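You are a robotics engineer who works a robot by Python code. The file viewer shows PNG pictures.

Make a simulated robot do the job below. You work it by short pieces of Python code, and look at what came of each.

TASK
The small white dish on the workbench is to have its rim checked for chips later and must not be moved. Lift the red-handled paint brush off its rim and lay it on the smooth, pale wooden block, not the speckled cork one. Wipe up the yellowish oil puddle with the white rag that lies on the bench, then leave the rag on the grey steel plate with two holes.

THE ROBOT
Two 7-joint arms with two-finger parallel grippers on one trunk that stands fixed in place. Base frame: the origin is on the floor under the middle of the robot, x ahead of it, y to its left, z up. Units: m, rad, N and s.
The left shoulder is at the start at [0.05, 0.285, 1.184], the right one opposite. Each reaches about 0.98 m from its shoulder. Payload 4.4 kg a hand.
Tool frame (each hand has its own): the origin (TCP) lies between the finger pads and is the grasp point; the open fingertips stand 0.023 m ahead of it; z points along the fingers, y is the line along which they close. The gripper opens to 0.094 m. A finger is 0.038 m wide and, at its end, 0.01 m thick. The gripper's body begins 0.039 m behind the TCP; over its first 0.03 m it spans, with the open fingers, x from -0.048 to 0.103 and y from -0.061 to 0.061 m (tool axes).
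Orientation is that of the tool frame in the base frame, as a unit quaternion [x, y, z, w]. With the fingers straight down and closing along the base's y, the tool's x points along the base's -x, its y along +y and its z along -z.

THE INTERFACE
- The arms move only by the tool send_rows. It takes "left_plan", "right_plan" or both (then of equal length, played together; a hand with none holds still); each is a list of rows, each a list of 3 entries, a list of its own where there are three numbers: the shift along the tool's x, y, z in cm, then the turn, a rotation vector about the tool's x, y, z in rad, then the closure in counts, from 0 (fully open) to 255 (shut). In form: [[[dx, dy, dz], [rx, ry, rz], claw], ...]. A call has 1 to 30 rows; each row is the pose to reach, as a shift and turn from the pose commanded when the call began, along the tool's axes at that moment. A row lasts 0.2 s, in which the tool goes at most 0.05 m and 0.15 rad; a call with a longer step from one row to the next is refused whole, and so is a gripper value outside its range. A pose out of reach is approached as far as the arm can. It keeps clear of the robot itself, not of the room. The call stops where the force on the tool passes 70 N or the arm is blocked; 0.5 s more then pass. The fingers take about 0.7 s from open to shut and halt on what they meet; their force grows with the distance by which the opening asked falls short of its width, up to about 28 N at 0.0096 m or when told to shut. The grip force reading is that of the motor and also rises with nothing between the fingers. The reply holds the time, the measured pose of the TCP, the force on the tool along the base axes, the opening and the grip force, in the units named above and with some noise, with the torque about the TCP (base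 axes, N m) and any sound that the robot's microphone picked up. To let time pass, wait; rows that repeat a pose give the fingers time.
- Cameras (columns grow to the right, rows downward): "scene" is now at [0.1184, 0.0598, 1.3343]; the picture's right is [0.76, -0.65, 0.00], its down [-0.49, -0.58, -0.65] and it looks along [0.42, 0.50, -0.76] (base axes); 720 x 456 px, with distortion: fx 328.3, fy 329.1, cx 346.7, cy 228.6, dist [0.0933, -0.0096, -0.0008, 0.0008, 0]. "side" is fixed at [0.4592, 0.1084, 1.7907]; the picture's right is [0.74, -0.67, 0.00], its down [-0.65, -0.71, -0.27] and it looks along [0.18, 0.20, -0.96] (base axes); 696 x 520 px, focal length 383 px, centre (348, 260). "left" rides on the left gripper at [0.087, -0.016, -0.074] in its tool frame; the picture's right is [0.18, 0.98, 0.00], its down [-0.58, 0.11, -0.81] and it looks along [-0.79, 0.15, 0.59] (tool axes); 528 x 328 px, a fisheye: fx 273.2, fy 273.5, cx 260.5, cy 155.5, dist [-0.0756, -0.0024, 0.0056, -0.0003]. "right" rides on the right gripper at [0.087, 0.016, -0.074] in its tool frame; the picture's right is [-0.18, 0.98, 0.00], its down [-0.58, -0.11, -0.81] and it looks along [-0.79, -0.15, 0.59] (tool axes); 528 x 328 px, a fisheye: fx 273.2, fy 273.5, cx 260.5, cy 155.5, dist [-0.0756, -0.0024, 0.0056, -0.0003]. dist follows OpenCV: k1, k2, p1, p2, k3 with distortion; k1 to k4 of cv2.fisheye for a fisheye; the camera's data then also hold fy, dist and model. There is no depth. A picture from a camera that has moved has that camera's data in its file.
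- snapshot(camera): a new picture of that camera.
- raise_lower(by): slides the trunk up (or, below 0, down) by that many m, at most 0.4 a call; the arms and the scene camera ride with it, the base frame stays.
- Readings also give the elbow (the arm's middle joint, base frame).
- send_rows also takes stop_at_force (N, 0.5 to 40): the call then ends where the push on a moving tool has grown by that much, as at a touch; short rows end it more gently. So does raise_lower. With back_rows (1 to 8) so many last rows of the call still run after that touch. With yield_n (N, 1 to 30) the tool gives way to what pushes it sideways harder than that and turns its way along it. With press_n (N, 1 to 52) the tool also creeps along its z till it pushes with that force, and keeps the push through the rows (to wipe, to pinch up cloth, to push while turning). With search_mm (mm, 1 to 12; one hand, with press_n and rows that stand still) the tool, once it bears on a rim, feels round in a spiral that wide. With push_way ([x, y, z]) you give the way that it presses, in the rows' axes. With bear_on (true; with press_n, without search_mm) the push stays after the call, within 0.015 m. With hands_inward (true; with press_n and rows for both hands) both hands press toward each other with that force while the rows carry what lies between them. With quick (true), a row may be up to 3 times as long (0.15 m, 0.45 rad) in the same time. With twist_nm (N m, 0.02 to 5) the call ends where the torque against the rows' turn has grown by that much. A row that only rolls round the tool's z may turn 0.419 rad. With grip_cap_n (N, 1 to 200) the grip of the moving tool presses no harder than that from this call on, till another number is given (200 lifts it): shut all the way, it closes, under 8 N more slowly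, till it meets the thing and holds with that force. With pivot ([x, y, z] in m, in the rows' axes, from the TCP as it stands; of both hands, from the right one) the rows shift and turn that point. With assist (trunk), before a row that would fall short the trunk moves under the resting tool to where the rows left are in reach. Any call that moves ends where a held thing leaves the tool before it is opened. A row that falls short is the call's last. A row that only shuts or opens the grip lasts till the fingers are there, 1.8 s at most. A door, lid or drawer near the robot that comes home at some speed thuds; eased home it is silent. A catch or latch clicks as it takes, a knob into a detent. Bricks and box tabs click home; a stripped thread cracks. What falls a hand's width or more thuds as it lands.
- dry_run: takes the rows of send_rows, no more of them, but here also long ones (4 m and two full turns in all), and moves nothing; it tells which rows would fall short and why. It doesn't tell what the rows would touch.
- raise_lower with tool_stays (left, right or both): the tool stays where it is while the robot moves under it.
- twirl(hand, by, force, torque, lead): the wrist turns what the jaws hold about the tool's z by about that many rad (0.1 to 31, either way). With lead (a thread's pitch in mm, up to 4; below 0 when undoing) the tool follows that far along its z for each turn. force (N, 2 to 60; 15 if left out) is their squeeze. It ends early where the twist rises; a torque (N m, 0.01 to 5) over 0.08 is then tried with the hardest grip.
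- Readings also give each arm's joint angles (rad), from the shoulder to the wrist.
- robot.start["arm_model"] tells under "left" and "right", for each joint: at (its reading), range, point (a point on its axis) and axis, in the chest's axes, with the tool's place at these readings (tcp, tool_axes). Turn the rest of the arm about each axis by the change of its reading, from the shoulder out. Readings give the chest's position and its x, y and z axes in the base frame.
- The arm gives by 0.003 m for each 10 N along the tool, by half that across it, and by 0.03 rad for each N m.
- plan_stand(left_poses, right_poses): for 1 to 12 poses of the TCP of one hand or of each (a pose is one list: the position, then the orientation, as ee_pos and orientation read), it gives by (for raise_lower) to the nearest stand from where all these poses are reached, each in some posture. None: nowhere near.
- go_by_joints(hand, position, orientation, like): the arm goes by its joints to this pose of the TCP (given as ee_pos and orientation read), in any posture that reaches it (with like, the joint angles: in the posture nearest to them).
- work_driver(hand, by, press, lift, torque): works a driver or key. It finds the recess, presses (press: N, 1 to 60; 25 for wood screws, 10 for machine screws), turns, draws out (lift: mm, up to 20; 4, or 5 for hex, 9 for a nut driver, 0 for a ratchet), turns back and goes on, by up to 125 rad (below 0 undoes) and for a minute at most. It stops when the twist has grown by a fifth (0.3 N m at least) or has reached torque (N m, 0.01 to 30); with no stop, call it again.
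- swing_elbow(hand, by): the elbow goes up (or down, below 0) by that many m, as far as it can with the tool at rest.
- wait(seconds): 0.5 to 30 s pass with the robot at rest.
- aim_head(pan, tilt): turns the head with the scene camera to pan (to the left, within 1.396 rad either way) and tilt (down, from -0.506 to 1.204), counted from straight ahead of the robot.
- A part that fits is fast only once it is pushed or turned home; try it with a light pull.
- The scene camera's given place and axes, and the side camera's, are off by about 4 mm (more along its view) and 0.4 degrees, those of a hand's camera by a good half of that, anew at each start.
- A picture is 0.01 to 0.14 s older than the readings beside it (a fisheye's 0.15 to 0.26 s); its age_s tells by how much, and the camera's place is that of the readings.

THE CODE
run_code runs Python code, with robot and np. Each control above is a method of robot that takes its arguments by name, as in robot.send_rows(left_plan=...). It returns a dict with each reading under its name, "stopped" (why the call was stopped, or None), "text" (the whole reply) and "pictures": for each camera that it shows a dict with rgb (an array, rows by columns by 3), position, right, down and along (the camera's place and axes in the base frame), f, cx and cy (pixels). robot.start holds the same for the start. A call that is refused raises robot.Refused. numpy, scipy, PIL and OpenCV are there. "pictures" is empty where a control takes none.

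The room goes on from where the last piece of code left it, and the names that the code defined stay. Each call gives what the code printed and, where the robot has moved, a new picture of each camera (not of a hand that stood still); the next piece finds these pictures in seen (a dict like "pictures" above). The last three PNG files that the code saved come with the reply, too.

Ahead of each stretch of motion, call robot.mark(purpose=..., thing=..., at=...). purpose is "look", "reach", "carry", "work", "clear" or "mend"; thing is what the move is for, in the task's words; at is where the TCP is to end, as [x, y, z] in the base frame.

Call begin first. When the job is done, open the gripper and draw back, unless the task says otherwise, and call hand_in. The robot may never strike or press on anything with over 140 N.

Request:
begin()

```text
The code runs in /workdir/runs/start0.
t: 0.0
left_ee_pos: [0.4901, 0.5512, 1.1475]
left_orientation: [0.0, 1.0, 0.0, 0.0]
left_ft_force: [0.1, -0.1, -0.4]
left_wrist_torque: [-0.01, 0.02, -0.02]
left_finger_gap: 0.0941
left_finger_force: 0.1
left_joint angles: [1.019, 1.326, -0.611, 1.841, 1.555, -2.011, 0.45]
left_elbow: [0.1538, 0.6896, 1.139]
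right_ee_pos: [0.51, 0.0289, 1.1638]
right_orientation: [-0.001, 1.0, 0.0, 0.0]
right_ft_force: [1.6, -0.2, 0.3]
right_wrist_torque: [-0.02, 0.0, -0.01]
right_finger_gap: 0.0942
right_finger_force: 0.0
right_joint angles: [1.597, 0.197, -1.255, 1.688, -1.506, 1.885, -1.637]
right_elbow: [0.4643, -0.3481, 1.2013]
trunk travel left (down, up): [-0.263, 0.3]
chest position: [0.0, 0.0006, 1.1838]
chest axes: [[1.0, 0.0, 0.0], [0.0, 1.0, 0.0], [0.0, 0.0, 1.0]]
head pan, tilt: [0.864, 0.859]
at 0 s; pictures: scene, right, left, side
```

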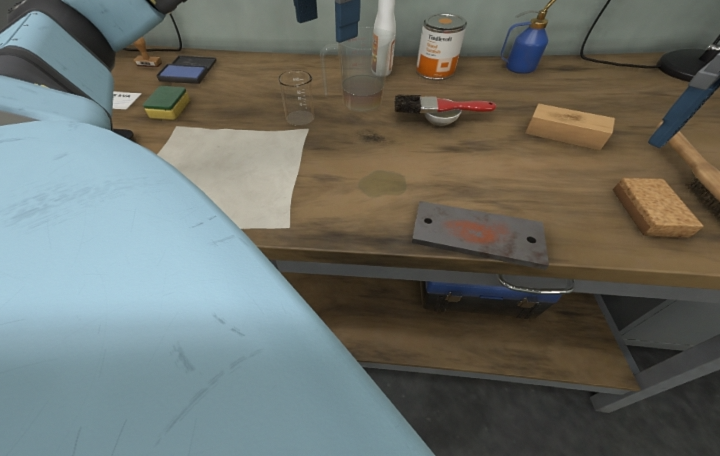

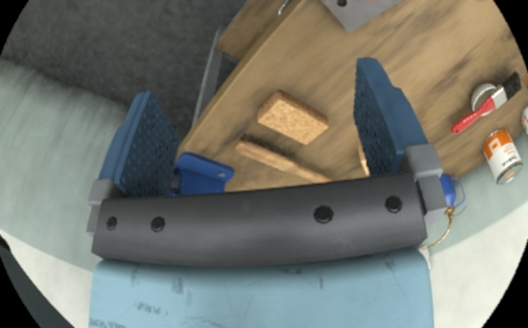

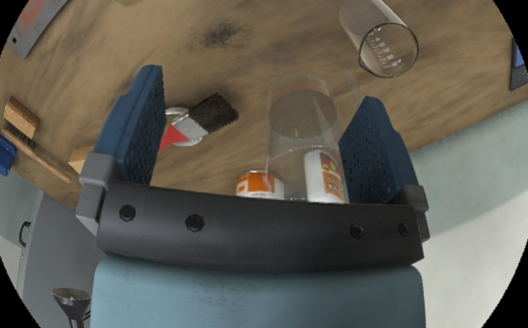

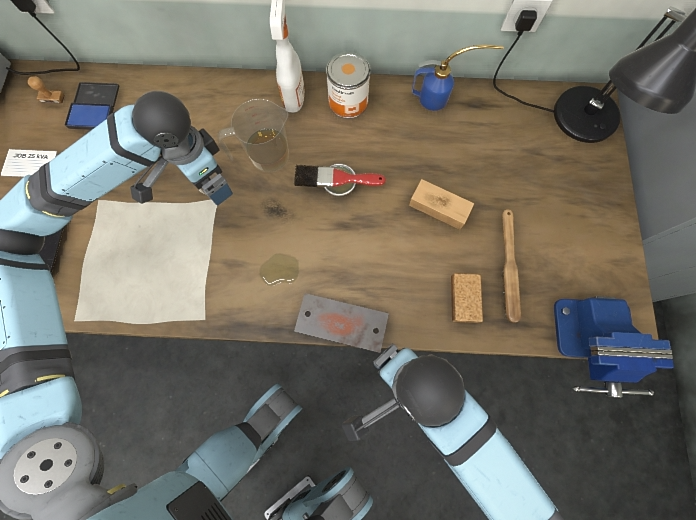

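```python
import cv2, pickle
from PIL import Image
from scipy.spatial.transform import Rotation as R
S=robot.start
print(S.keys())
P=S['pictures']
for k,v in P.items():
    print(k,{a:(b if a!='rgb' else b.shape) for a,b in v.items()})
print(S['arm_model'])
def crop(p,box,scale,name):
    im=Image.fromarray(np.asarray(p['rgb']).astype(np.uint8)).crop(box)
    im=im.resize((im.width*scale,im.height*scale),Image.BICUBIC); im.save(name)
crop(P['scene'],(330,60,640,280),4,'a.png')
crop(P['side'],(240,130,540,370),4,'b.png')
```

```text
dict_keys(['stopped', 'text', 't', 'left_ee_pos', 'left_orientation', 'left_ft_force', 'left_wrist_torque', 'left_finger_gap', 'left_finger_force', 'left_joint angles', 'left_elbow', 'right_ee_pos', 'right_orientation', 'right_ft_force', 'right_wrist_torque', 'right_finger_gap', 'right_finger_force', 'right_joint angles', 'right_elbow', 'trunk travel left (down, up)', 'chest position', 'chest axes', 'head pan, tilt', 'pictures', 'arm_model'])
scene {'position': array([0.1184, 0.0598, 1.3343]), 'right': array([ 0.7608, -0.649 ,  0.    ]), 'down': array([-0.4911, -0.5757, -0.6537]), 'along': array([ 0.4242,  0.4974, -0.7567]), 'f': 328.3, 'cx': 346.7, 'cy': 228.6, 'fy': 329.1, 'dist': array([ 0.0933, -0.0096, -0.0008,  0.0008,  0.    ]), 'model': 'radial', 'age_s': 0.104, 'rgb': (456, 720, 3)}
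right {'position': array([0.4233, 0.0453, 1.2374]), 'right': array([1.866e-01, 9.824e-01, 1.000e-04]), 'down': array([ 0.5801, -0.1103,  0.807 ]), 'along': array([ 0.7928, -0.1505, -0.5905]), 'f': 273.2, 'cx': 260.5, 'cy': 155.5, 'fy': 273.5, 'dist': array([-0.0756, -0.0024,  0.0056, -0.0003]), 'model': 'fisheye', 'age_s': 0.217, 'rgb': (328, 528, 3)}
left {'position': array([0.4026, 0.5338, 1.2211]), 'right': array([-1.837e-01,  9.830e-01,  6.000e-04]), 'down': array([0.5812, 0.1082, 0.8065]), 'along': array([ 0.7927,  0.1484, -0.5912]), 'f': 273.2, 'cx': 260.5, 'cy': 155.5, 'fy': 273.5, 'dist': array([-0.0756, -0.0024,  0.0056, -0.0003]), 'model': 'fisheye', 'age_s': 0.19, 'rgb': (328, 528, 3)}
side {'position': array([0.4592, 0.1084, 1.7907]), 'right': array([ 0.7385, -0.6742,  0.    ]), 'down': array([-0.6484, -0.7102, -0.2741]), 'along': array([ 0.1848,  0.2024, -0.9617]), 'f': 382.7, 'cx': 348.0, 'cy': 260.0, 'age_s': 0.105, 'rgb': (520, 696, 3)}
{'left': {'at': [1.01875, 1.32558, -0.61052, 1.8422, 1.55544, -2.0101, 0.45047], 'range': [[-1.15192, 2.96706], [-0.40143, 2.56563], [-2.56563, 2.56563], [0.03491, 2.51327], [-2.86234, 2.86234], [-2.00713, 2.00713], [-3.00197, 3.00197]], 'point': [[0.05, 0.2094, 0.0], [0.05, 0.285, 0.0], [0.076, 0.4072, -0.016], [0.1549, 0.6897, -0.0453], [0.268, 0.6572, 0.0088], [0.4896, 0.55, 0.1245], [0.4896, 0.55, 0.0695]], 'axis': [[0.0, -1.0, 0.0], [0.5244, 0.0, 0.8515], [-0.2067, -0.9701, 0.1273], [0.3761, -0.1988, -0.905], [-0.8148, 0.3941, -0.4252], [-0.4354, -0.9002, 0.0], [0.0001, -0.0001, 1.0]], 'slides': [False, False, False, False, False, False, False], 'tcp': [0.4896, 0.55, -0.0375], 'tool_axes': [[-1.0, -0.0001, 0.0001], [-0.0001, 1.0, 0.0001], [-0.0001, 0.0001, -1.0]]}, 'right': {'at': [1.5968, 0.19705, -1.25576, 1.68738,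 -1.5057, 1.88548, -1.63677], 'range': [[-1.15192, 2.96706], [-0.40143, 2.56563], [-2.56563, 2.56563], [0.03491, 2.51327], [-2.86234, 2.86234], [-2.00713, 2.00713], [-3.00197, 3.00197]], 'point': [[0.05, -0.2094, 0.0], [0.05, -0.285, 0.0], [0.1735, -0.3097, 0.0032], [0.4653, -0.3486, 0.017], [0.4932, -0.2288, 0.0579], [0.5103, 0.0292, 0.1421], [0.5103, 0.0293, 0.0871]], 'axis': [[0.0, -1.0, 0.0], [0.026, 0.0, -0.9997], [0.9803, -0.1957, 0.0255], [-0.0854, -0.3039, 0.9489], [0.0627, 0.9488, 0.3095], [-0.9978, 0.066, 0.0], [0.0, 0.0, -1.0]], 'slides': [False, False, False, False, False, False, False], 'tcp': [0.5103, 0.0293, -0.0199], 'tool_axes': [[-1.0, 0.0, 0.0], [0.0, 1.0, 0.0], [0.0, 0.0, -1.0]]}}
at 0 s; pictures: a.png, b.png
```

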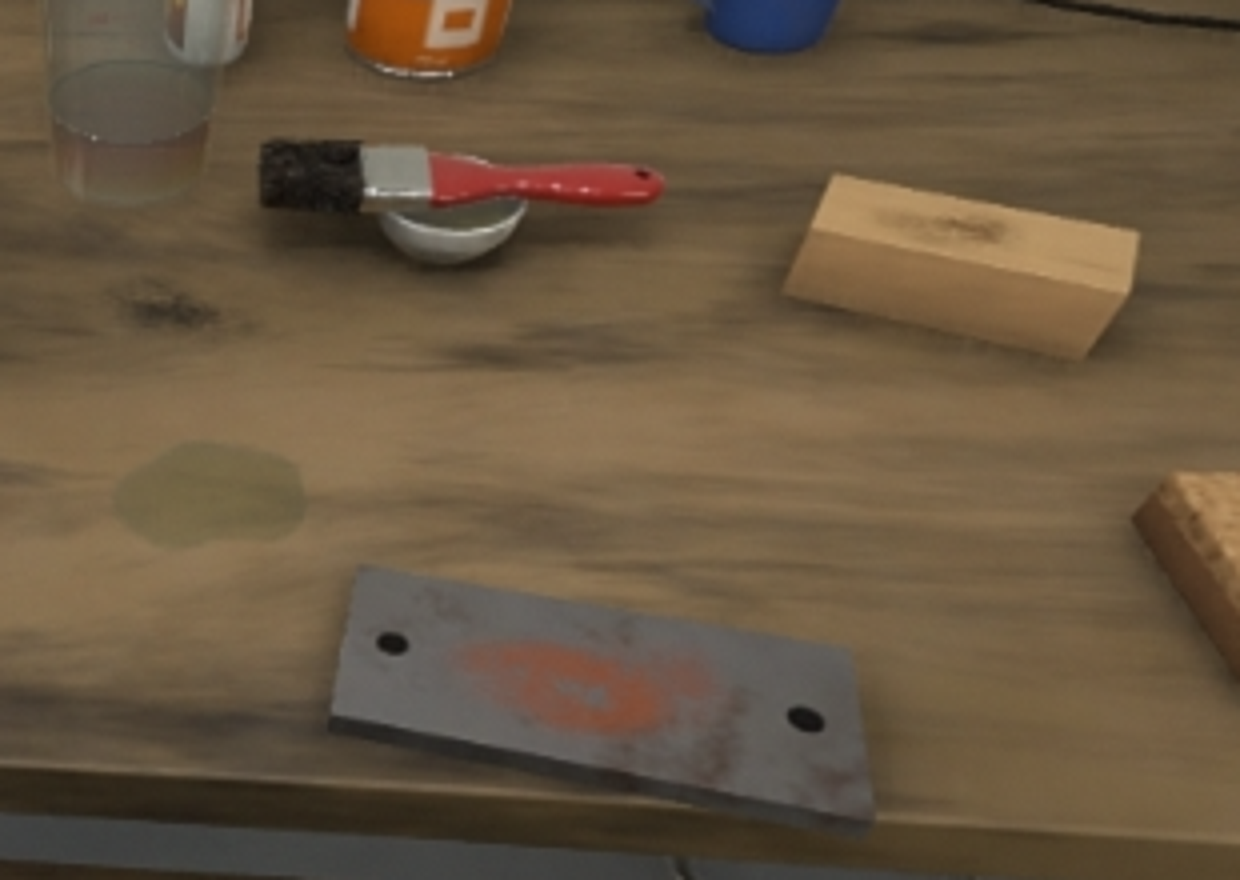

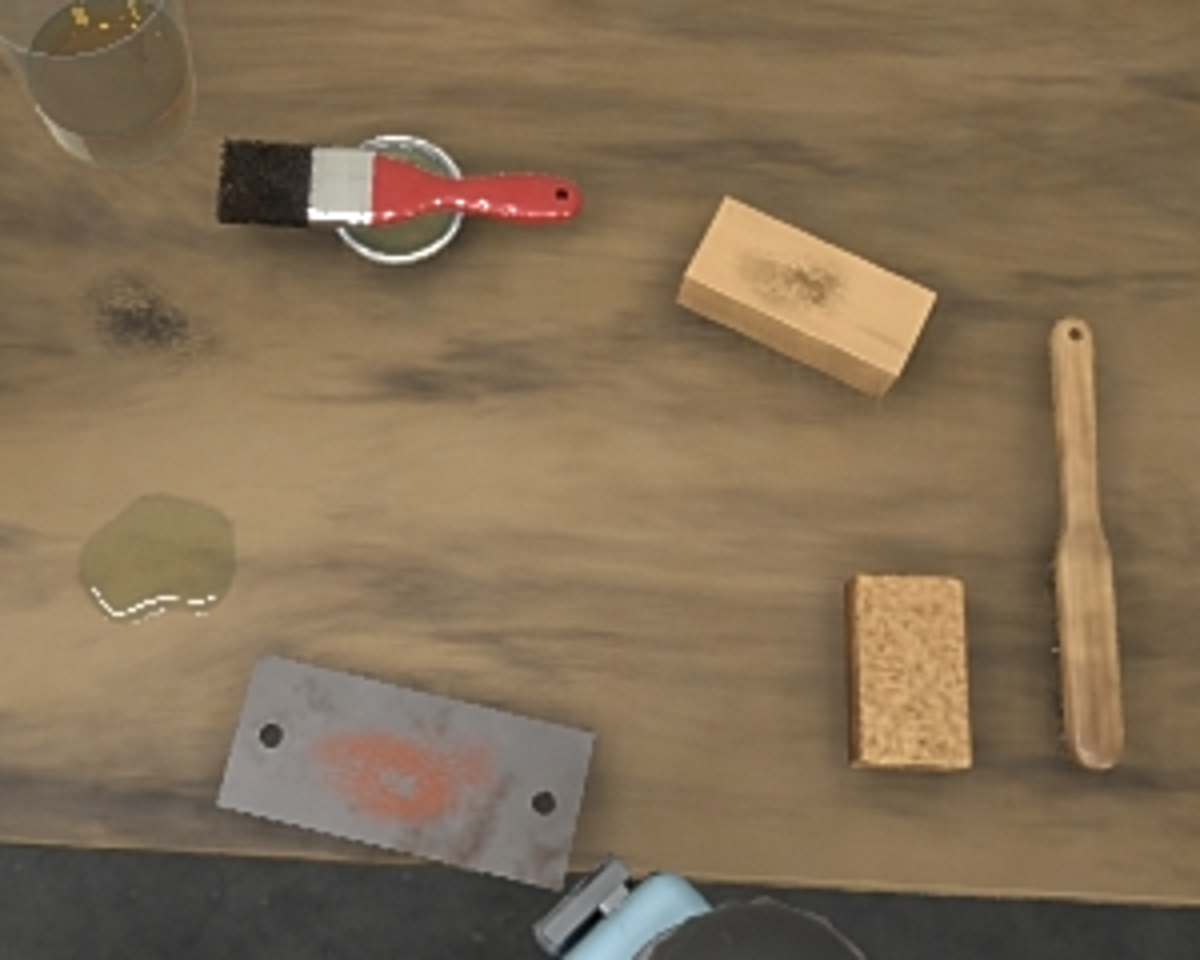

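```python
def ray(p,u,v):
    K=np.array([[p['f'],0,p['cx']],[0,p.get('fy',p['f']),p['cy']],[0,0,1.]])
    pt=np.array([[[u,v]]],float)
    m=p.get('model')
    if m=='fisheye': n=cv2.fisheye.undistortPoints(pt,K,np.array(p['dist'],float))[0,0]
    elif m: n=cv2.undistortPoints(pt,K,np.array(p['dist'],float))[0,0]
    else: n=np.array([(u-p['cx'])/p['f'],(v-p['cy'])/p['f']])
    d=n[0]*np.array(p['right'])+n[1]*np.array(p['down'])+np.array(p['along'])
    return np.array(p['position'],float),d/np.linalg.norm(d)
def proj(p,X):
    X=np.atleast_2d(X).astype(float)-np.array(p['position'])
    c=np.stack([X@np.array(p['right']),X@np.array(p['down']),X@np.array(p['along'])],1)
    K=np.array([[p['f'],0,p['cx']],[0,p.get('fy',p['f']),p['cy']],[0,0,1.]])
    m=p.get('model')
    if m=='fisheye': r=cv2.fisheye.projectPoints(c[:,None,:].copy(),np.zeros(3),np.zeros(3),K,np.array(p['dist'],float))[0]
    else: r=cv2.projectPoints(c,np.zeros(3),np.zeros(3),K,np.array(p['dist'],float) if m else np.zeros(5))[0]
    return r.reshape(-1,2)
def tri(*obs):
    A=np.zeros((3,3));b=np.zeros(3);rs=[]
    for p,u,v in obs:
        o,d=ray(p,u,v);M=np.eye(3)-np.outer(d,d);A+=M;b+=M@o;rs.append((o,M))
    X=np.linalg.solve(A,b)
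    return X,[float(np.linalg.norm(M@(X-o))) for o,M in rs]
def onz(p,u,v,z):
    o,d=ray(p,u,v);return o+d*(z-o[2])/d[2]
np.set_printoptions(precision=4,suppress=True)
A=lambda u,v:(P['scene'],330+(u+.5)/4-.5,60+(v+.5)/4-.5)
B=lambda u,v:(P['side'],240+(u+.5)/4-.5,130+(v+.5)/4-.5)
pts={'hole1':((392,643),(271,735)),'hole2':((805,719),(543,803)),
'plate_fl':((361,566),(261,655)),'plate_fr':((853,650),(595,734)),'plate_nl':((330,716),(218,804)),'plate_nr':((873,820),(561,890)),
'blk_fl':((836,174),(727,197)),'blk_fr':((1139,231),(937,293)),'blk_nl':((812,229),(686,274)),'blk_nr':((1132,292),(897,374)),
'blk_nl_b':((783,293),(677,302)),'blk_nr_b':((1084,359),(882,396)),
'brushhole':((642,174),(561,193)),'ferr_fl':((362,146),(313,148)),'ferr_fr':((428,149),(375,152)),'ferr_nl':((364,197),(309,210)),'ferr_nr':((432,199),(372,213)),
'bris_fl':((262,141),(223,140)),'tip':((665,186),(583,198)),'puddle':((210,494),(158,556))}
X={}
for k,(a,b) in pts.items():
    X[k],e=tri(A(*a),B(*b));print(k,X[k],np.round(e,4))
crop(P['scene'],(130,50,430,260),4,'a.png')
crop(P['side'],(40,130,340,370),4,'b.png')
crop(P['left'],(0,0,528,250),3,'c.png')
```

```text
hole1 [0.4734 0.2615 0.912 ] [0.0006 0.0006]
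hole2 [0.5617 0.1279 0.9156] [0.0009 0.0009]
plate_fl [0.4994 0.3013 0.9118] [0.0001 0.0001]
plate_fr [0.6107 0.1357 0.9149] [0.0014 0.0014]
plate_nl [0.4255 0.2528 0.9084] [0.0005 0.0005]
plate_nr [0.5362 0.0867 0.9149] [0.0007 0.0007]
blk_fl [0.8931 0.318  0.9452] [0.0003 0.0003]
blk_fr [0.9397 0.1881 0.9471] [0.0003 0.0003]
blk_nl [0.8396 0.2989 0.9426] [0. 0.]
blk_nr [0.8841 0.1678 0.9469] [0.0008 0.0008]
blk_nl_b [0.8383 0.2973 0.906 ] [0. 0.]
blk_nr_b [0.8862 0.1672 0.908 ] [0.0005 0.0005]
brushhole [0.8201 0.3884 0.9452] [0.0003 0.0003]
ferr_fl [0.7279 0.5124 0.9469] [0.0003 0.0003]
ferr_fr [0.7544 0.4853 0.9461] [0.0001 0.0001]
ferr_nl [0.7014 0.4858 0.9373] [0.0011 0.0011]
ferr_nr [0.7286 0.4588 0.9368] [0.0006 0.0006]
bris_fl [0.6905 0.5552 0.9461] [0.0005 0.0005]
tip [0.8308 0.3787 0.9382] [0.0001 0.0001]
puddle [0.4937 0.3919 0.898 ] [0.0004 0.0004]
at 0 s; pictures: a.png, b.png, c.png
```

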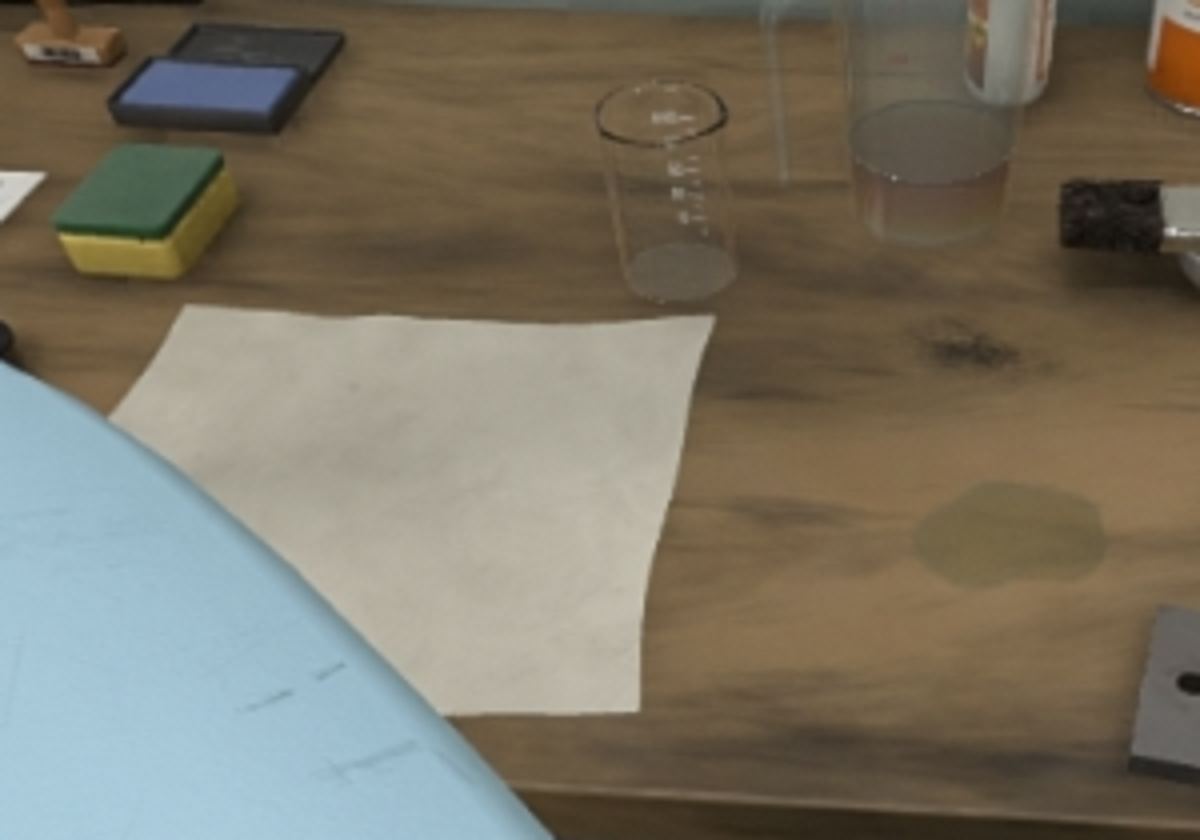

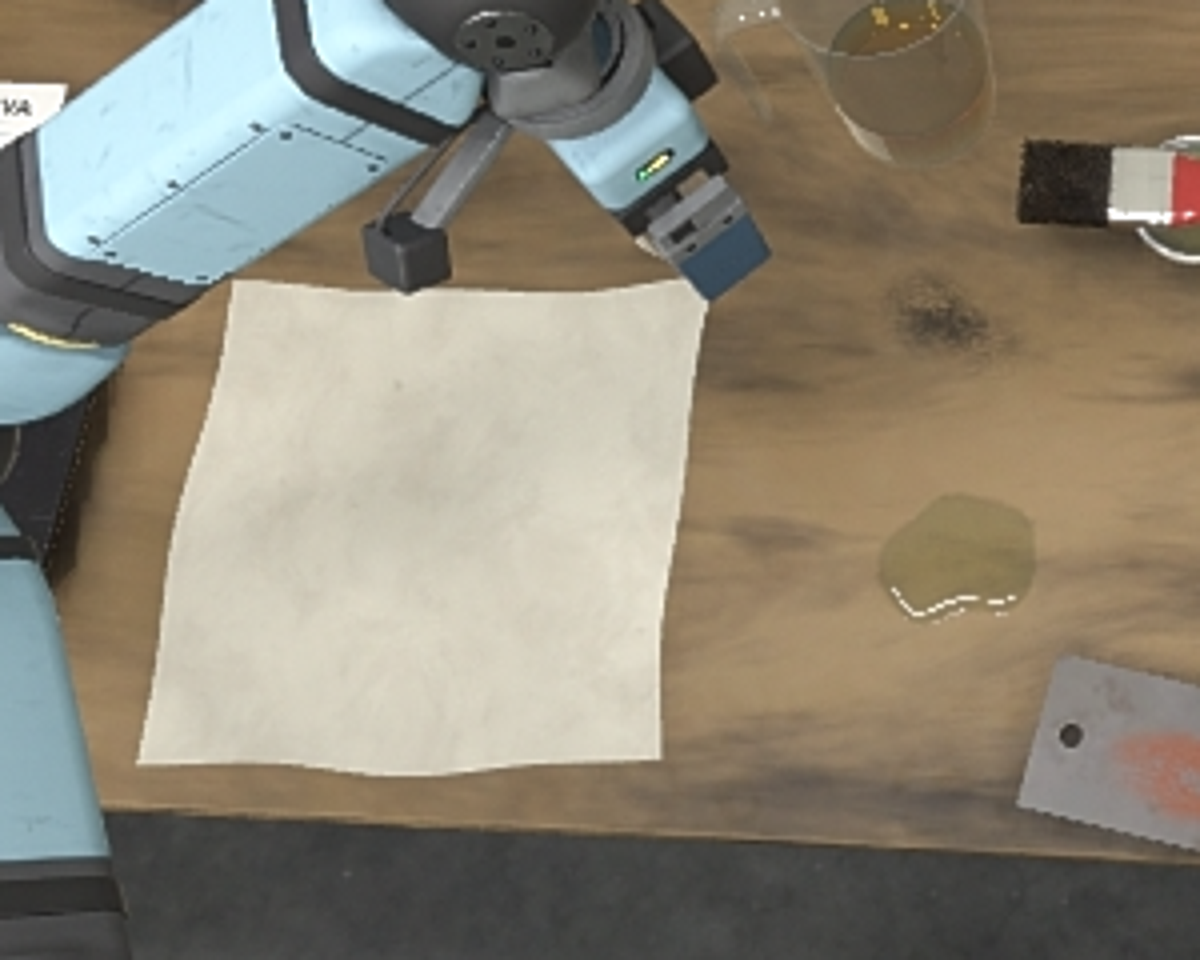

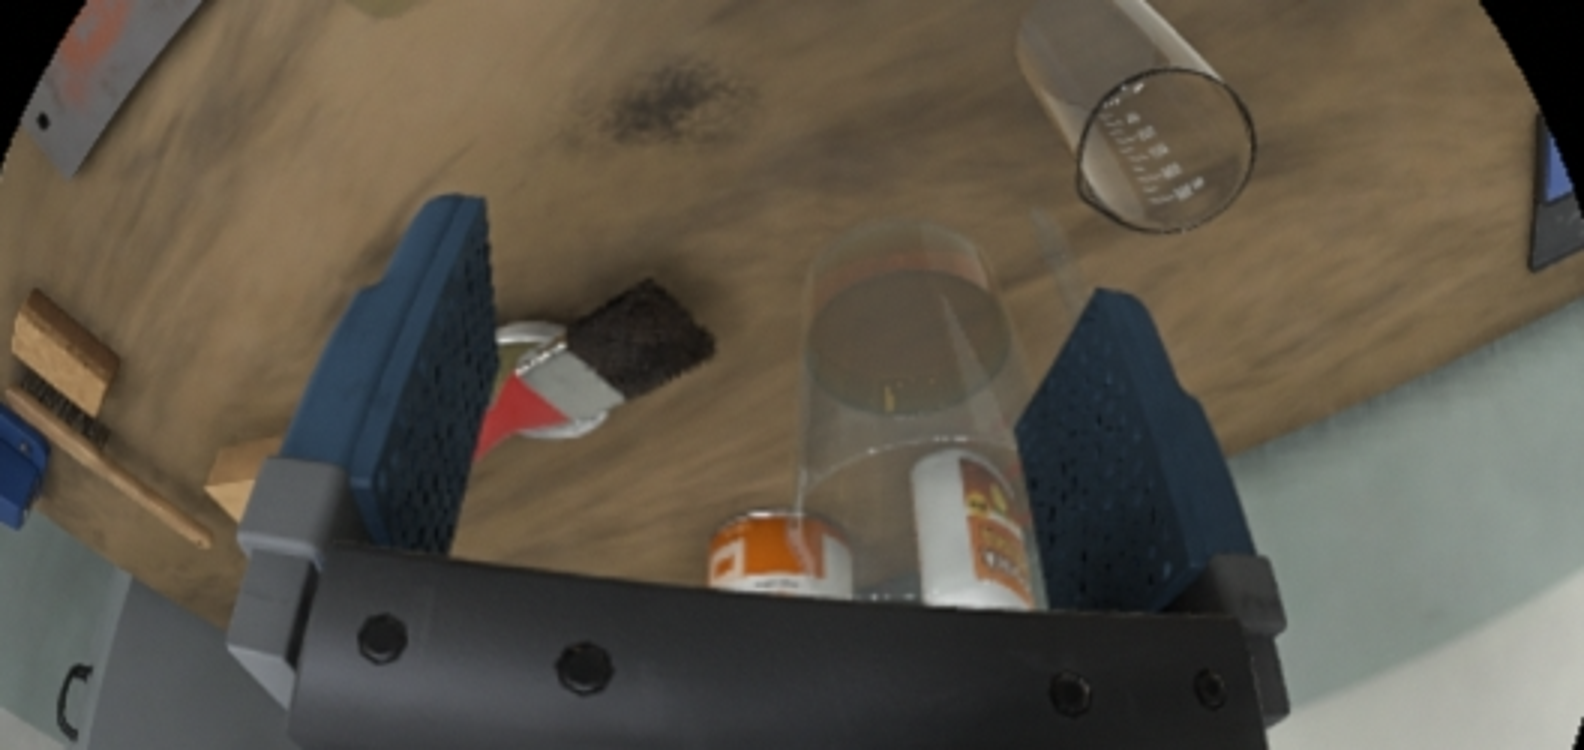

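```python
crop(P['scene'],(385,80,505,140),10,'a.png')
crop(P['side'],(285,150,395,210),10,'b.png')
crop(P['right'],(228,0,528,200),5,'c.png')
```

```text
at 0 s; pictures: a.png, b.png, c.png
```

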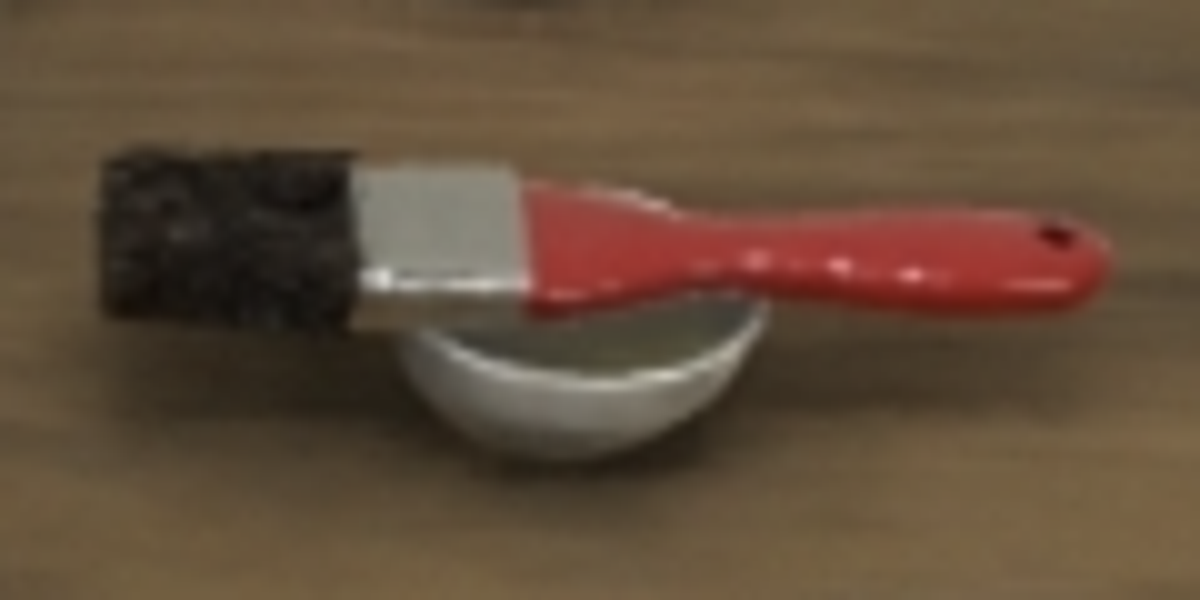

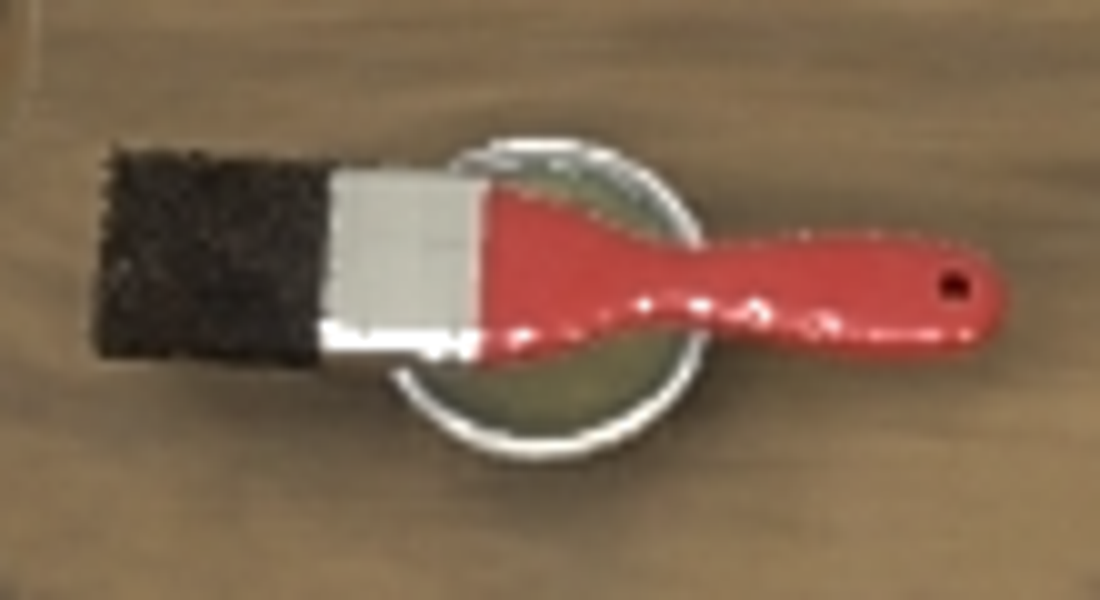

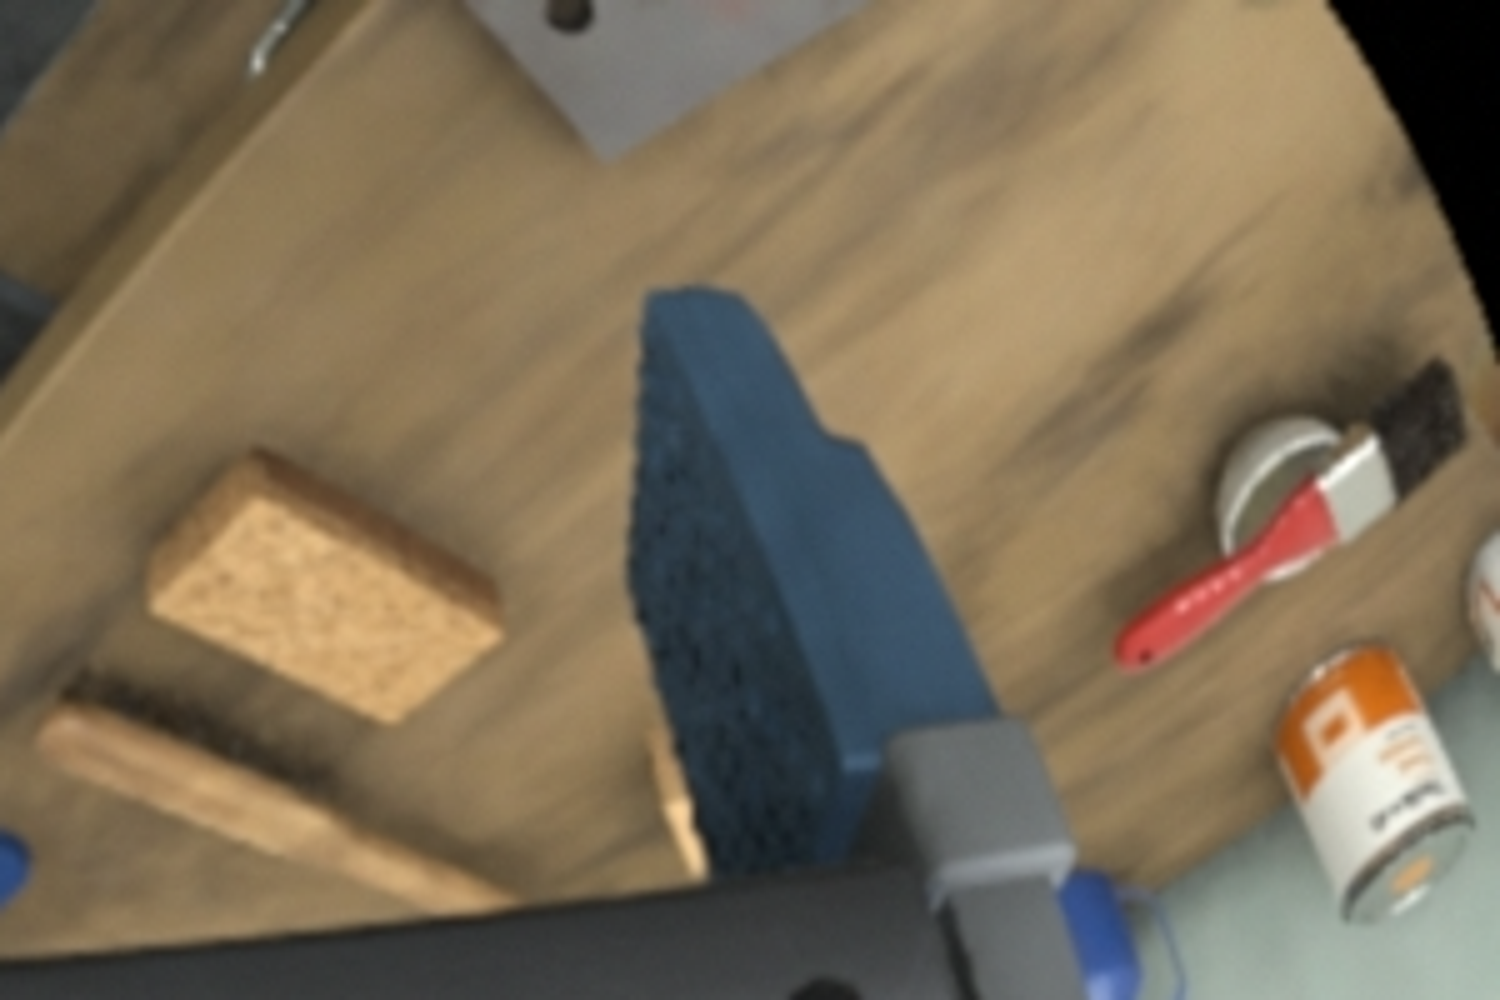

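```python
crop(P['scene'],(520,90,720,250),6,'a.png')
crop(P['left'],(130,10,270,170),7,'b.png')
crop(P['side'],(190,0,700,220),3,'c.png')
```

```text
at 0 s; pictures: a.png, b.png, c.png
```

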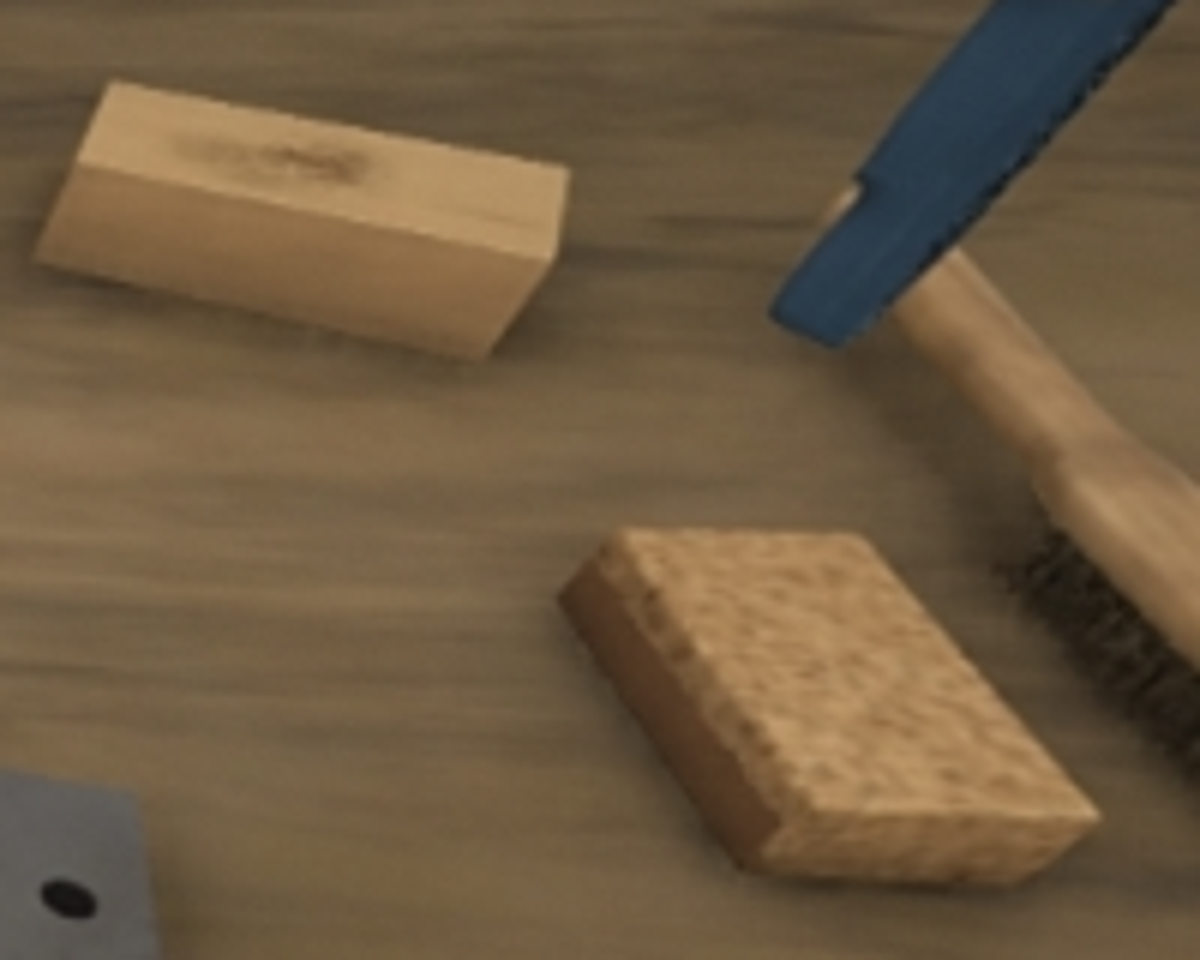

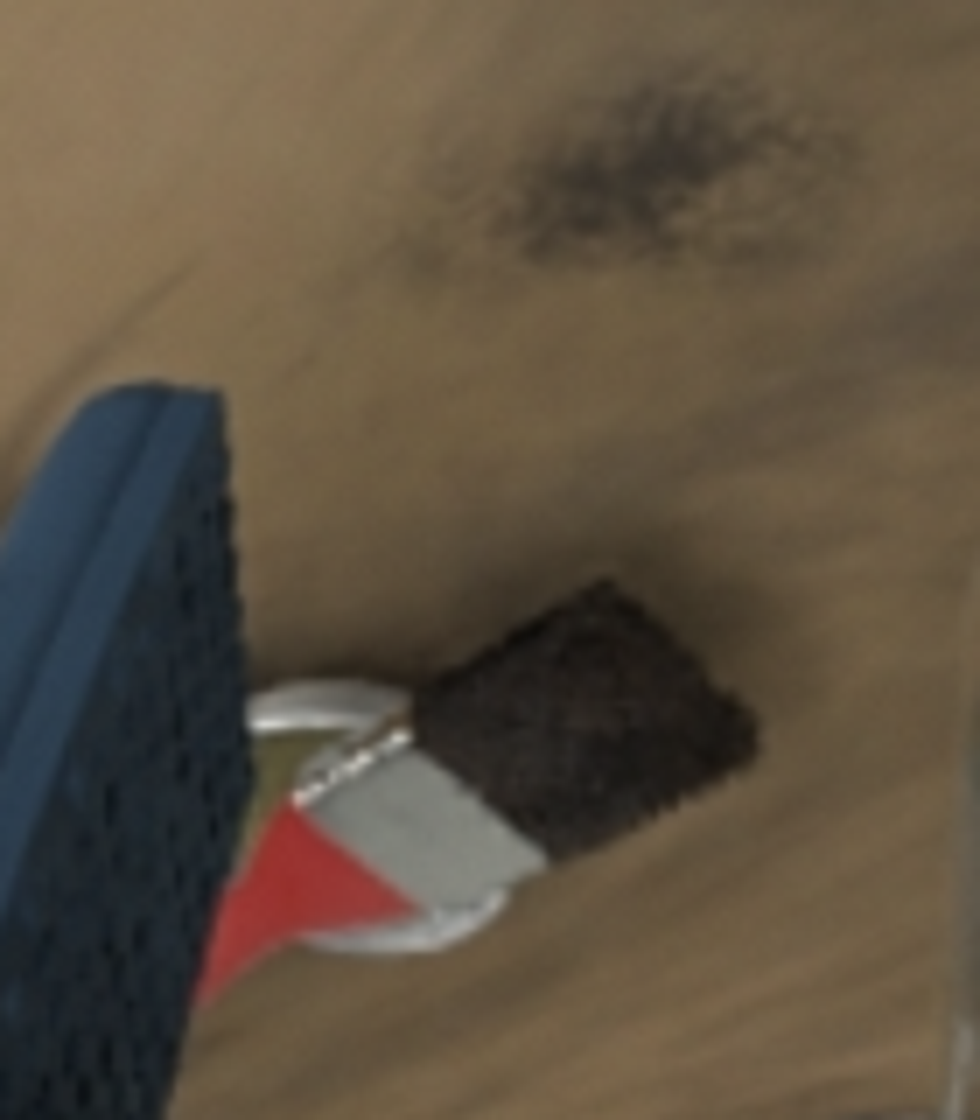

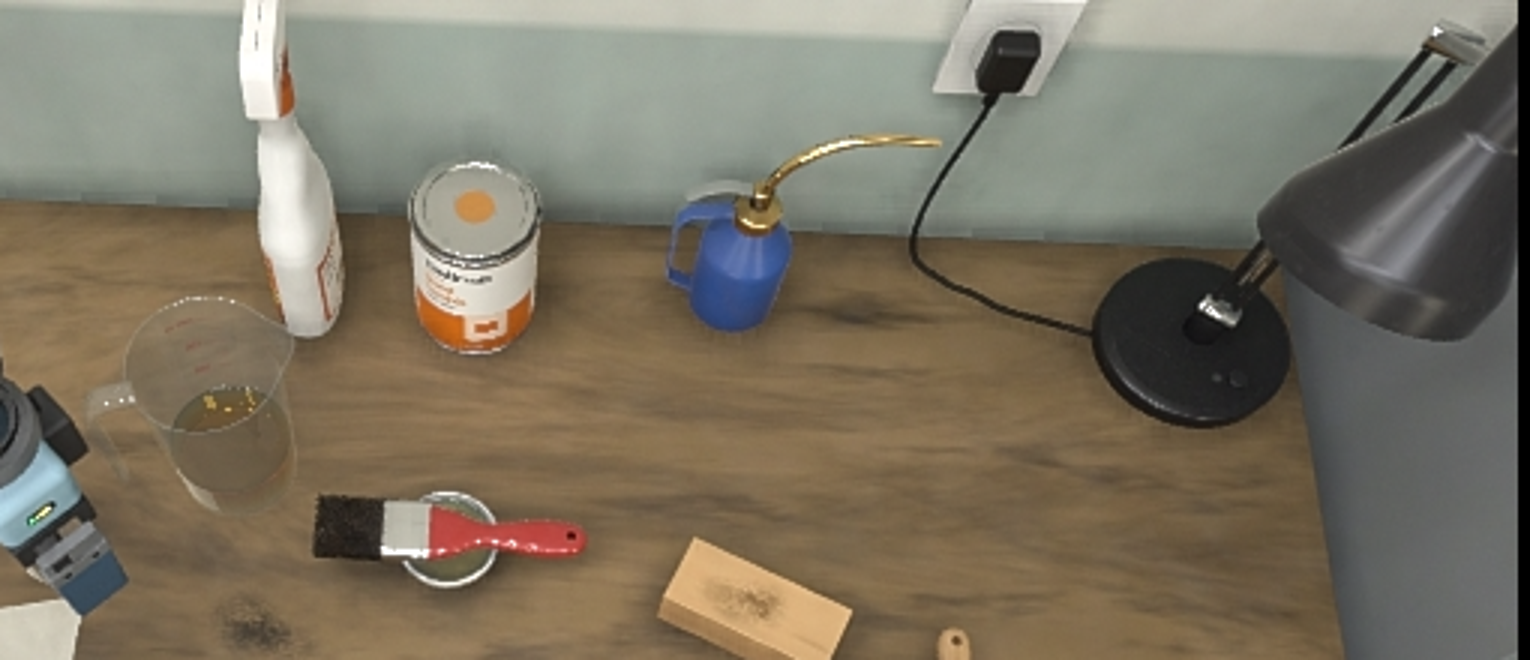

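```python
from scipy.optimize import least_squares
def C(cam,x0,y0,s): return lambda u,v,w=1.0:(cam,x0+(u+.5)/s-.5,y0+(v+.5)/s-.5,w)
a1=C('scene',330,60,4);b1=C('side',240,130,4);a2=C('scene',130,50,4);b2=C('side',40,130,4)
a3=C('scene',385,80,10);b3=C('side',285,150,10);r1=C('right',228,0,5);l1=C('left',0,0,3);l2=C('left',130,10,7);a4=C('scene',520,90,6)
OBS={'hole1':[a1(392,643),b1(271,735)],
'hole2':[a1(805,719),b1(543,803),r1(569,10),l1(43,121)],
'plate_fl':[a1(361,566),b1(261,655)],'plate_fr':[a1(853,650),b1(595,734),r1(606,165),l1(70,181)],
'plate_nl':[a1(330,716),b1(218,804)],'plate_nr':[a1(873,820),b1(561,890)],
'blk_fl':[a4(111,80),b1(727,197)],'blk_fr':[a4(571,168),b1(937,293)],'blk_nl':[a4(77,161),b1(686,274)],'blk_nr':[a4(556,259),b1(897,374)],
'blk_nl_b':[a4(33,260),b1(677,302)],'blk_nr_b':[a4(485,360),b1(882,396)],
'brushhole':[a3(1056,235),b3(954,285),r1(1146,657)],
'ferr_fl':[a3(350,168,.6),b3(331,172,.6),r1(1396,503,.6),l2(548,862,.6)],
'ferr_fr':[a3(518,172,.5),b3(488,180,.5),r1(1337,543,.5),l2(425,912,.5)],
'cork_fr':[a4(862,535,.5),b1(963,577,.5),r1(395,724,.5)],'cork_nr':[a4(1101,815,.5),b1(971,768,.5),r1(152,607,.5)],
'rag_fl':[a2(186,305),b2(234,281)],'rag_nr':[a2(640,711),b2(661,759)],
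'stain':[a1(170,311,.3),b1(143,320,.3),l2(640,165,.2)]}
groups={'bench':['blk_nl_b','blk_nr_b','rag_fl','rag_nr','stain'],'plate':['hole1','hole2','plate_fl','plate_fr','plate_nl','plate_nr'],'blk':['blk_fl','blk_fr','blk_nl','blk_nr']}
PICS=dict(P); MOUNT={k:k for k in P}
cams=['scene','side','left','right']
def adj(p,d):
    q=dict(p);M=np.stack([p['right'],p['down'],p['along']],1)
    q['position']=np.array(p['position'])+M@d[:3];M2=M@R.from_rotvec(d[3:]).as_matrix()
    q['right'],q['down'],q['along']=M2.T;return q
def BA(extra=None):
    names=list(OBS);x0=[np.zeros(24)]
    for n in names: x0.append(tri(*[(PICS[c],u,v) for c,u,v,w in OBS[n]])[0])
    x0=np.concatenate(x0)
    def res(x,show=False):
        D={c:x[6*i:6*i+6] for i,c in enumerate(cams)};Xs=dict(zip(names,x[24:].reshape(-1,3)))
        Q={k:adj(p,D[MOUNT[k]]) for k,p in PICS.items()};r=[]
        for c in cams:
            s=1 if c in('scene','side') else .55
            r+=list(D[c][:3]/(np.array([.003,.003,.005])*s))+list(D[c][3:]/(.005*s))
        for n in names:
            for c,u,v,w in OBS[n]:
                e=proj(Q[c],Xs[n])[0]-[u,v];r+=list(e*w/.35)
                if show and np.abs(e).max()>.7:print('res',n,c,e)
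        for g,l in groups.items():
            z=np.array([Xs[n][2] for n in l]);r+=list((z-z.mean())/.0007)
        if extra: r+=extra(Xs)
        return np.array(r)
    s=least_squares(res,x0);res(s.x,True)
    cov=np.linalg.inv(s.jac.T@s.jac);sd=np.sqrt(np.diag(cov))[24:].reshape(-1,3)
    D={c:s.x[6*i:6*i+6] for i,c in enumerate(cams)};Xs=dict(zip(names,s.x[24:].reshape(-1,3)))
    for n,e in zip(names,sd):print(n,Xs[n],e)
    print(D,s.cost);return D,Xs
D,X=BA()
Q={k:adj(P[k],D[k]) for k in P}
```

```text
res stain side [-0.6843  0.8409]
res stain left [-0.637   2.2961]
hole1 [0.4701 0.2599 0.9104] [0.0019 0.0015 0.0026]
hole2 [0.5593 0.1263 0.9108] [0.002  0.0015 0.0025]
plate_fl [0.496  0.2996 0.9104] [0.002  0.0016 0.0026]
plate_fr [0.6088 0.1345 0.9102] [0.0021 0.0015 0.0025]
plate_nl [0.4213 0.2505 0.9098] [0.0018 0.0015 0.0026]
plate_nr [0.5336 0.0855 0.9105] [0.002  0.0016 0.0026]
blk_fl [0.8925 0.3179 0.9392] [0.0036 0.0018 0.0028]
blk_fr [0.9408 0.1866 0.9392] [0.0039 0.0018 0.0028]
blk_nl [0.8373 0.298  0.9388] [0.0033 0.0017 0.0027]
blk_nr [0.8847 0.1666 0.9392] [0.0035 0.0017 0.0027]
blk_nl_b [0.8371 0.2967 0.9001] [0.0034 0.0017 0.0028]
blk_nr_b [0.8866 0.1661 0.9001] [0.0036 0.0017 0.0028]
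brushhole [0.8179 0.3869 0.9412] [0.0033 0.0019 0.0028]
ferr_fl [0.7247 0.511  0.9452] [0.003  0.0019 0.0028]
ferr_fr [0.7509 0.4827 0.9436] [0.0032 0.0019 0.0028]
cork_fr [0.8267 0.0562 0.9269] [0.0039 0.0019 0.0032]
cork_nr [ 0.7476 -0.0194  0.9284] [0.0034 0.002  0.0031]
rag_fl [0.2655 0.8364 0.9001] [0.0024 0.0039 0.0029]
rag_nr [0.2856 0.411  0.9002] [0.0019 0.002  0.0028]
stain [0.5778 0.5131 0.9   ] [0.0028 0.0024 0.0029]
{'scene': array([ 0.0007,  0.0025,  0.0017,  0.0004, -0.0034,  0.0067]), 'side': array([-0.0002,  0.0012, -0.0007, -0.0029, -0.0008, -0.0015]), 'left': array([ 0.0002, -0.0011, -0.0012,  0.0013, -0.0008,  0.0005]), 'right': array([ 0.0009,  0.0017,  0.0008, -0.0017,  0.0003,  0.0013])} 15.227080552251948
at 0 s; pictures: none, as the robot has not moved
```

```python
def oz(o,z): return onz(Q[o[0]],o[1],o[2],z)
def tr(*os): return tri(*[(Q[o[0]],o[1],o[2]) for o in os])
def circle(obs,c0):
    def res(x): return [np.linalg.norm(oz(o,x[2])[:2]-x[:2])-x[3] for o in obs]
    s=least_squares(res,c0);return s.x,np.abs(s.fun).max()
print('dish rim',circle([b3(545,146),b3(620,163),b3(690,230),b3(692,360),b3(630,428),b3(540,450),b3(450,425),b3(402,375),b3(470,157),a3(430,340),a3(500,372),a3(600,385),a3(700,362),a3(760,315),a3(630,198),l2(300,712),l2(400,943),l2(480,920)],[.74,.46,.928,.035]))
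print('beaker rim',circle([a2(597,113),a2(662,80),a2(727,113),a2(665,147),l1(1165,69),l1(1254,150),l1(1170,231),l1(1088,120),l1(1230,95)],[.5,.67,1.0,.03]))
s4=C('side',190,0,3)
print('jug rim',circle([s4(125,365),s4(205,297),s4(200,431),s4(150,415),s4(150,320),s4(262,400),l1(900,441),l1(830,465),l1(990,448),('scene',362,51,1)],[.65,.65,1.05,.05]))
print('beaker base',oz(a2(681,272),.903),'jug base',oz(a2(935,212),.9))
print('can top',tr(s4(475,206),r1(1412,872),('scene',444,21,1)))
print('spray base',oz(s4(310,315),.9),'oilcan',oz(s4(733,300),.9))
for n,o in dict(bris_f=b3(108,152),bris_n=b3(97,352),f1f=b3(331,172),f1n=b3(321,345),f2f=b3(488,180),f2n=b3(480,350)).items(): print(n,oz(o,.942))
for n,o in dict(neckf=b3(680,247),neckn=b3(678,321),hf=b3(880,235),hn=b3(876,365),tip=b3(1006,298),h2f=b3(780,241),h2n=b3(776,345)).items(): print(n,oz(o,.936))
print('puddle',np.array([oz(b1(*p),.9)[:2] for p in [(80,562),(110,520),(155,493),(200,503),(234,525),(234,570),(212,612),(165,610),(125,623),(95,600)]]))
print('rag',np.array([oz(o,.901) for o in [b2(234,281),a2(715,316),b2(661,759),b2(138,764)]]))
print('edge',oz(b2(110,812),.9),oz(b1(1190,905),.9))
def ortho(p,z,x0,x1,y0,y1,res=.001):
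    xs=np.arange(x1,x0,-res);ys=np.arange(y1,y0,-res)
    G=np.stack(np.meshgrid(xs,ys,indexing='ij'),-1).reshape(-1,2)
    uv=proj(p,np.c_[G,np.full(len(G),z)]).reshape(len(xs),len(ys),2).astype(np.float32)
    im=cv2.remap(np.asarray(p['rgb']).astype(np.uint8),uv[...,0],uv[...,1],cv2.INTER_CUBIC)
    return im
def grid(im,x0,x1,y0,y1,res,step=.1):
    im=im.copy()
    for x in np.arange(np.ceil(x0/step)*step,x1,step):
        r=int(round((x1-x)/res));cv2.line(im,(0,r),(im.shape[1],r),(0,255,255),1);cv2.putText(im,'x%.2f'%x,(2,r-2),0,.45,(255,255,0),1)
    for y in np.arange(np.ceil(y0/step)*step,y1,step):
        c=int(round((y1-y)/res));cv2.line(im,(c,0),(c,im.shape[0]),(0,255,255),1);cv2.putText(im,'y%.2f'%y,(c+2,12),0,.45,(255,255,0),1)
    return im
bx=(0,1.15,-.15,1.0)
Image.fromarray(grid(ortho(Q['side'],.9,*bx),*bx,.001)).save('a.png')
```

```text
dish rim (array([0.7447, 0.4583, 0.9292, 0.0417]), np.float64(0.0016502190511171327))
beaker rim (array([0.5047, 0.6884, 0.9921, 0.0364]), np.float64(0.0023650929082362562))
jug rim (array([0.6709, 0.6468, 1.0388, 0.0582]), np.float64(0.00541147731994545))
beaker base [0.5009 0.6817 0.903 ] jug base [0.6657 0.6364 0.9   ]
can top (array([0.9321, 0.6306, 1.0171]), [0.0012572542448971815, 0.000311516761632705, 0.0009834944849780641])
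spray base [0.8125 0.7208 0.9   ] oilcan [1.1089 0.4727 0.9   ]
bris_f [0.6876 0.5541 0.942 ]
bris_n [0.6504 0.5142 0.942 ]
f1f [0.7248 0.5127 0.942 ]
f1n [0.6921 0.4788 0.942 ]
f2f [0.7521 0.4849 0.942 ]
f2n [0.7199 0.4517 0.942 ]
neckf [0.777  0.4417 0.936 ]
neckn [0.763  0.4271 0.936 ]
hf [0.8159 0.4108 0.936 ]
hn [0.7909 0.3856 0.936 ]
tip [0.8271 0.3773 0.936 ]
h2f [0.7965 0.4262 0.936 ]
h2n [0.7764 0.4061 0.936 ]
puddle [[0.453  0.4177]
 [0.4828 0.426 ]
 [0.5138 0.4208]
 [0.53   0.3975]
 [0.5363 0.3731]
 [0.5182 0.3517]
 [0.4918 0.3409]
 [0.4719 0.3606]
 [0.4493 0.3705]
 [0.445  0.3934]]
rag [[0.2657 0.8355 0.901 ]
 [0.4905 0.6339 0.901 ]
 [0.2855 0.4107 0.901 ]
 [0.06   0.612  0.901 ]]
edge [0.0332 0.5996 0.9   ] [ 0.7915 -0.1605  0.9   ]
at 0 s; pictures: a.png
```

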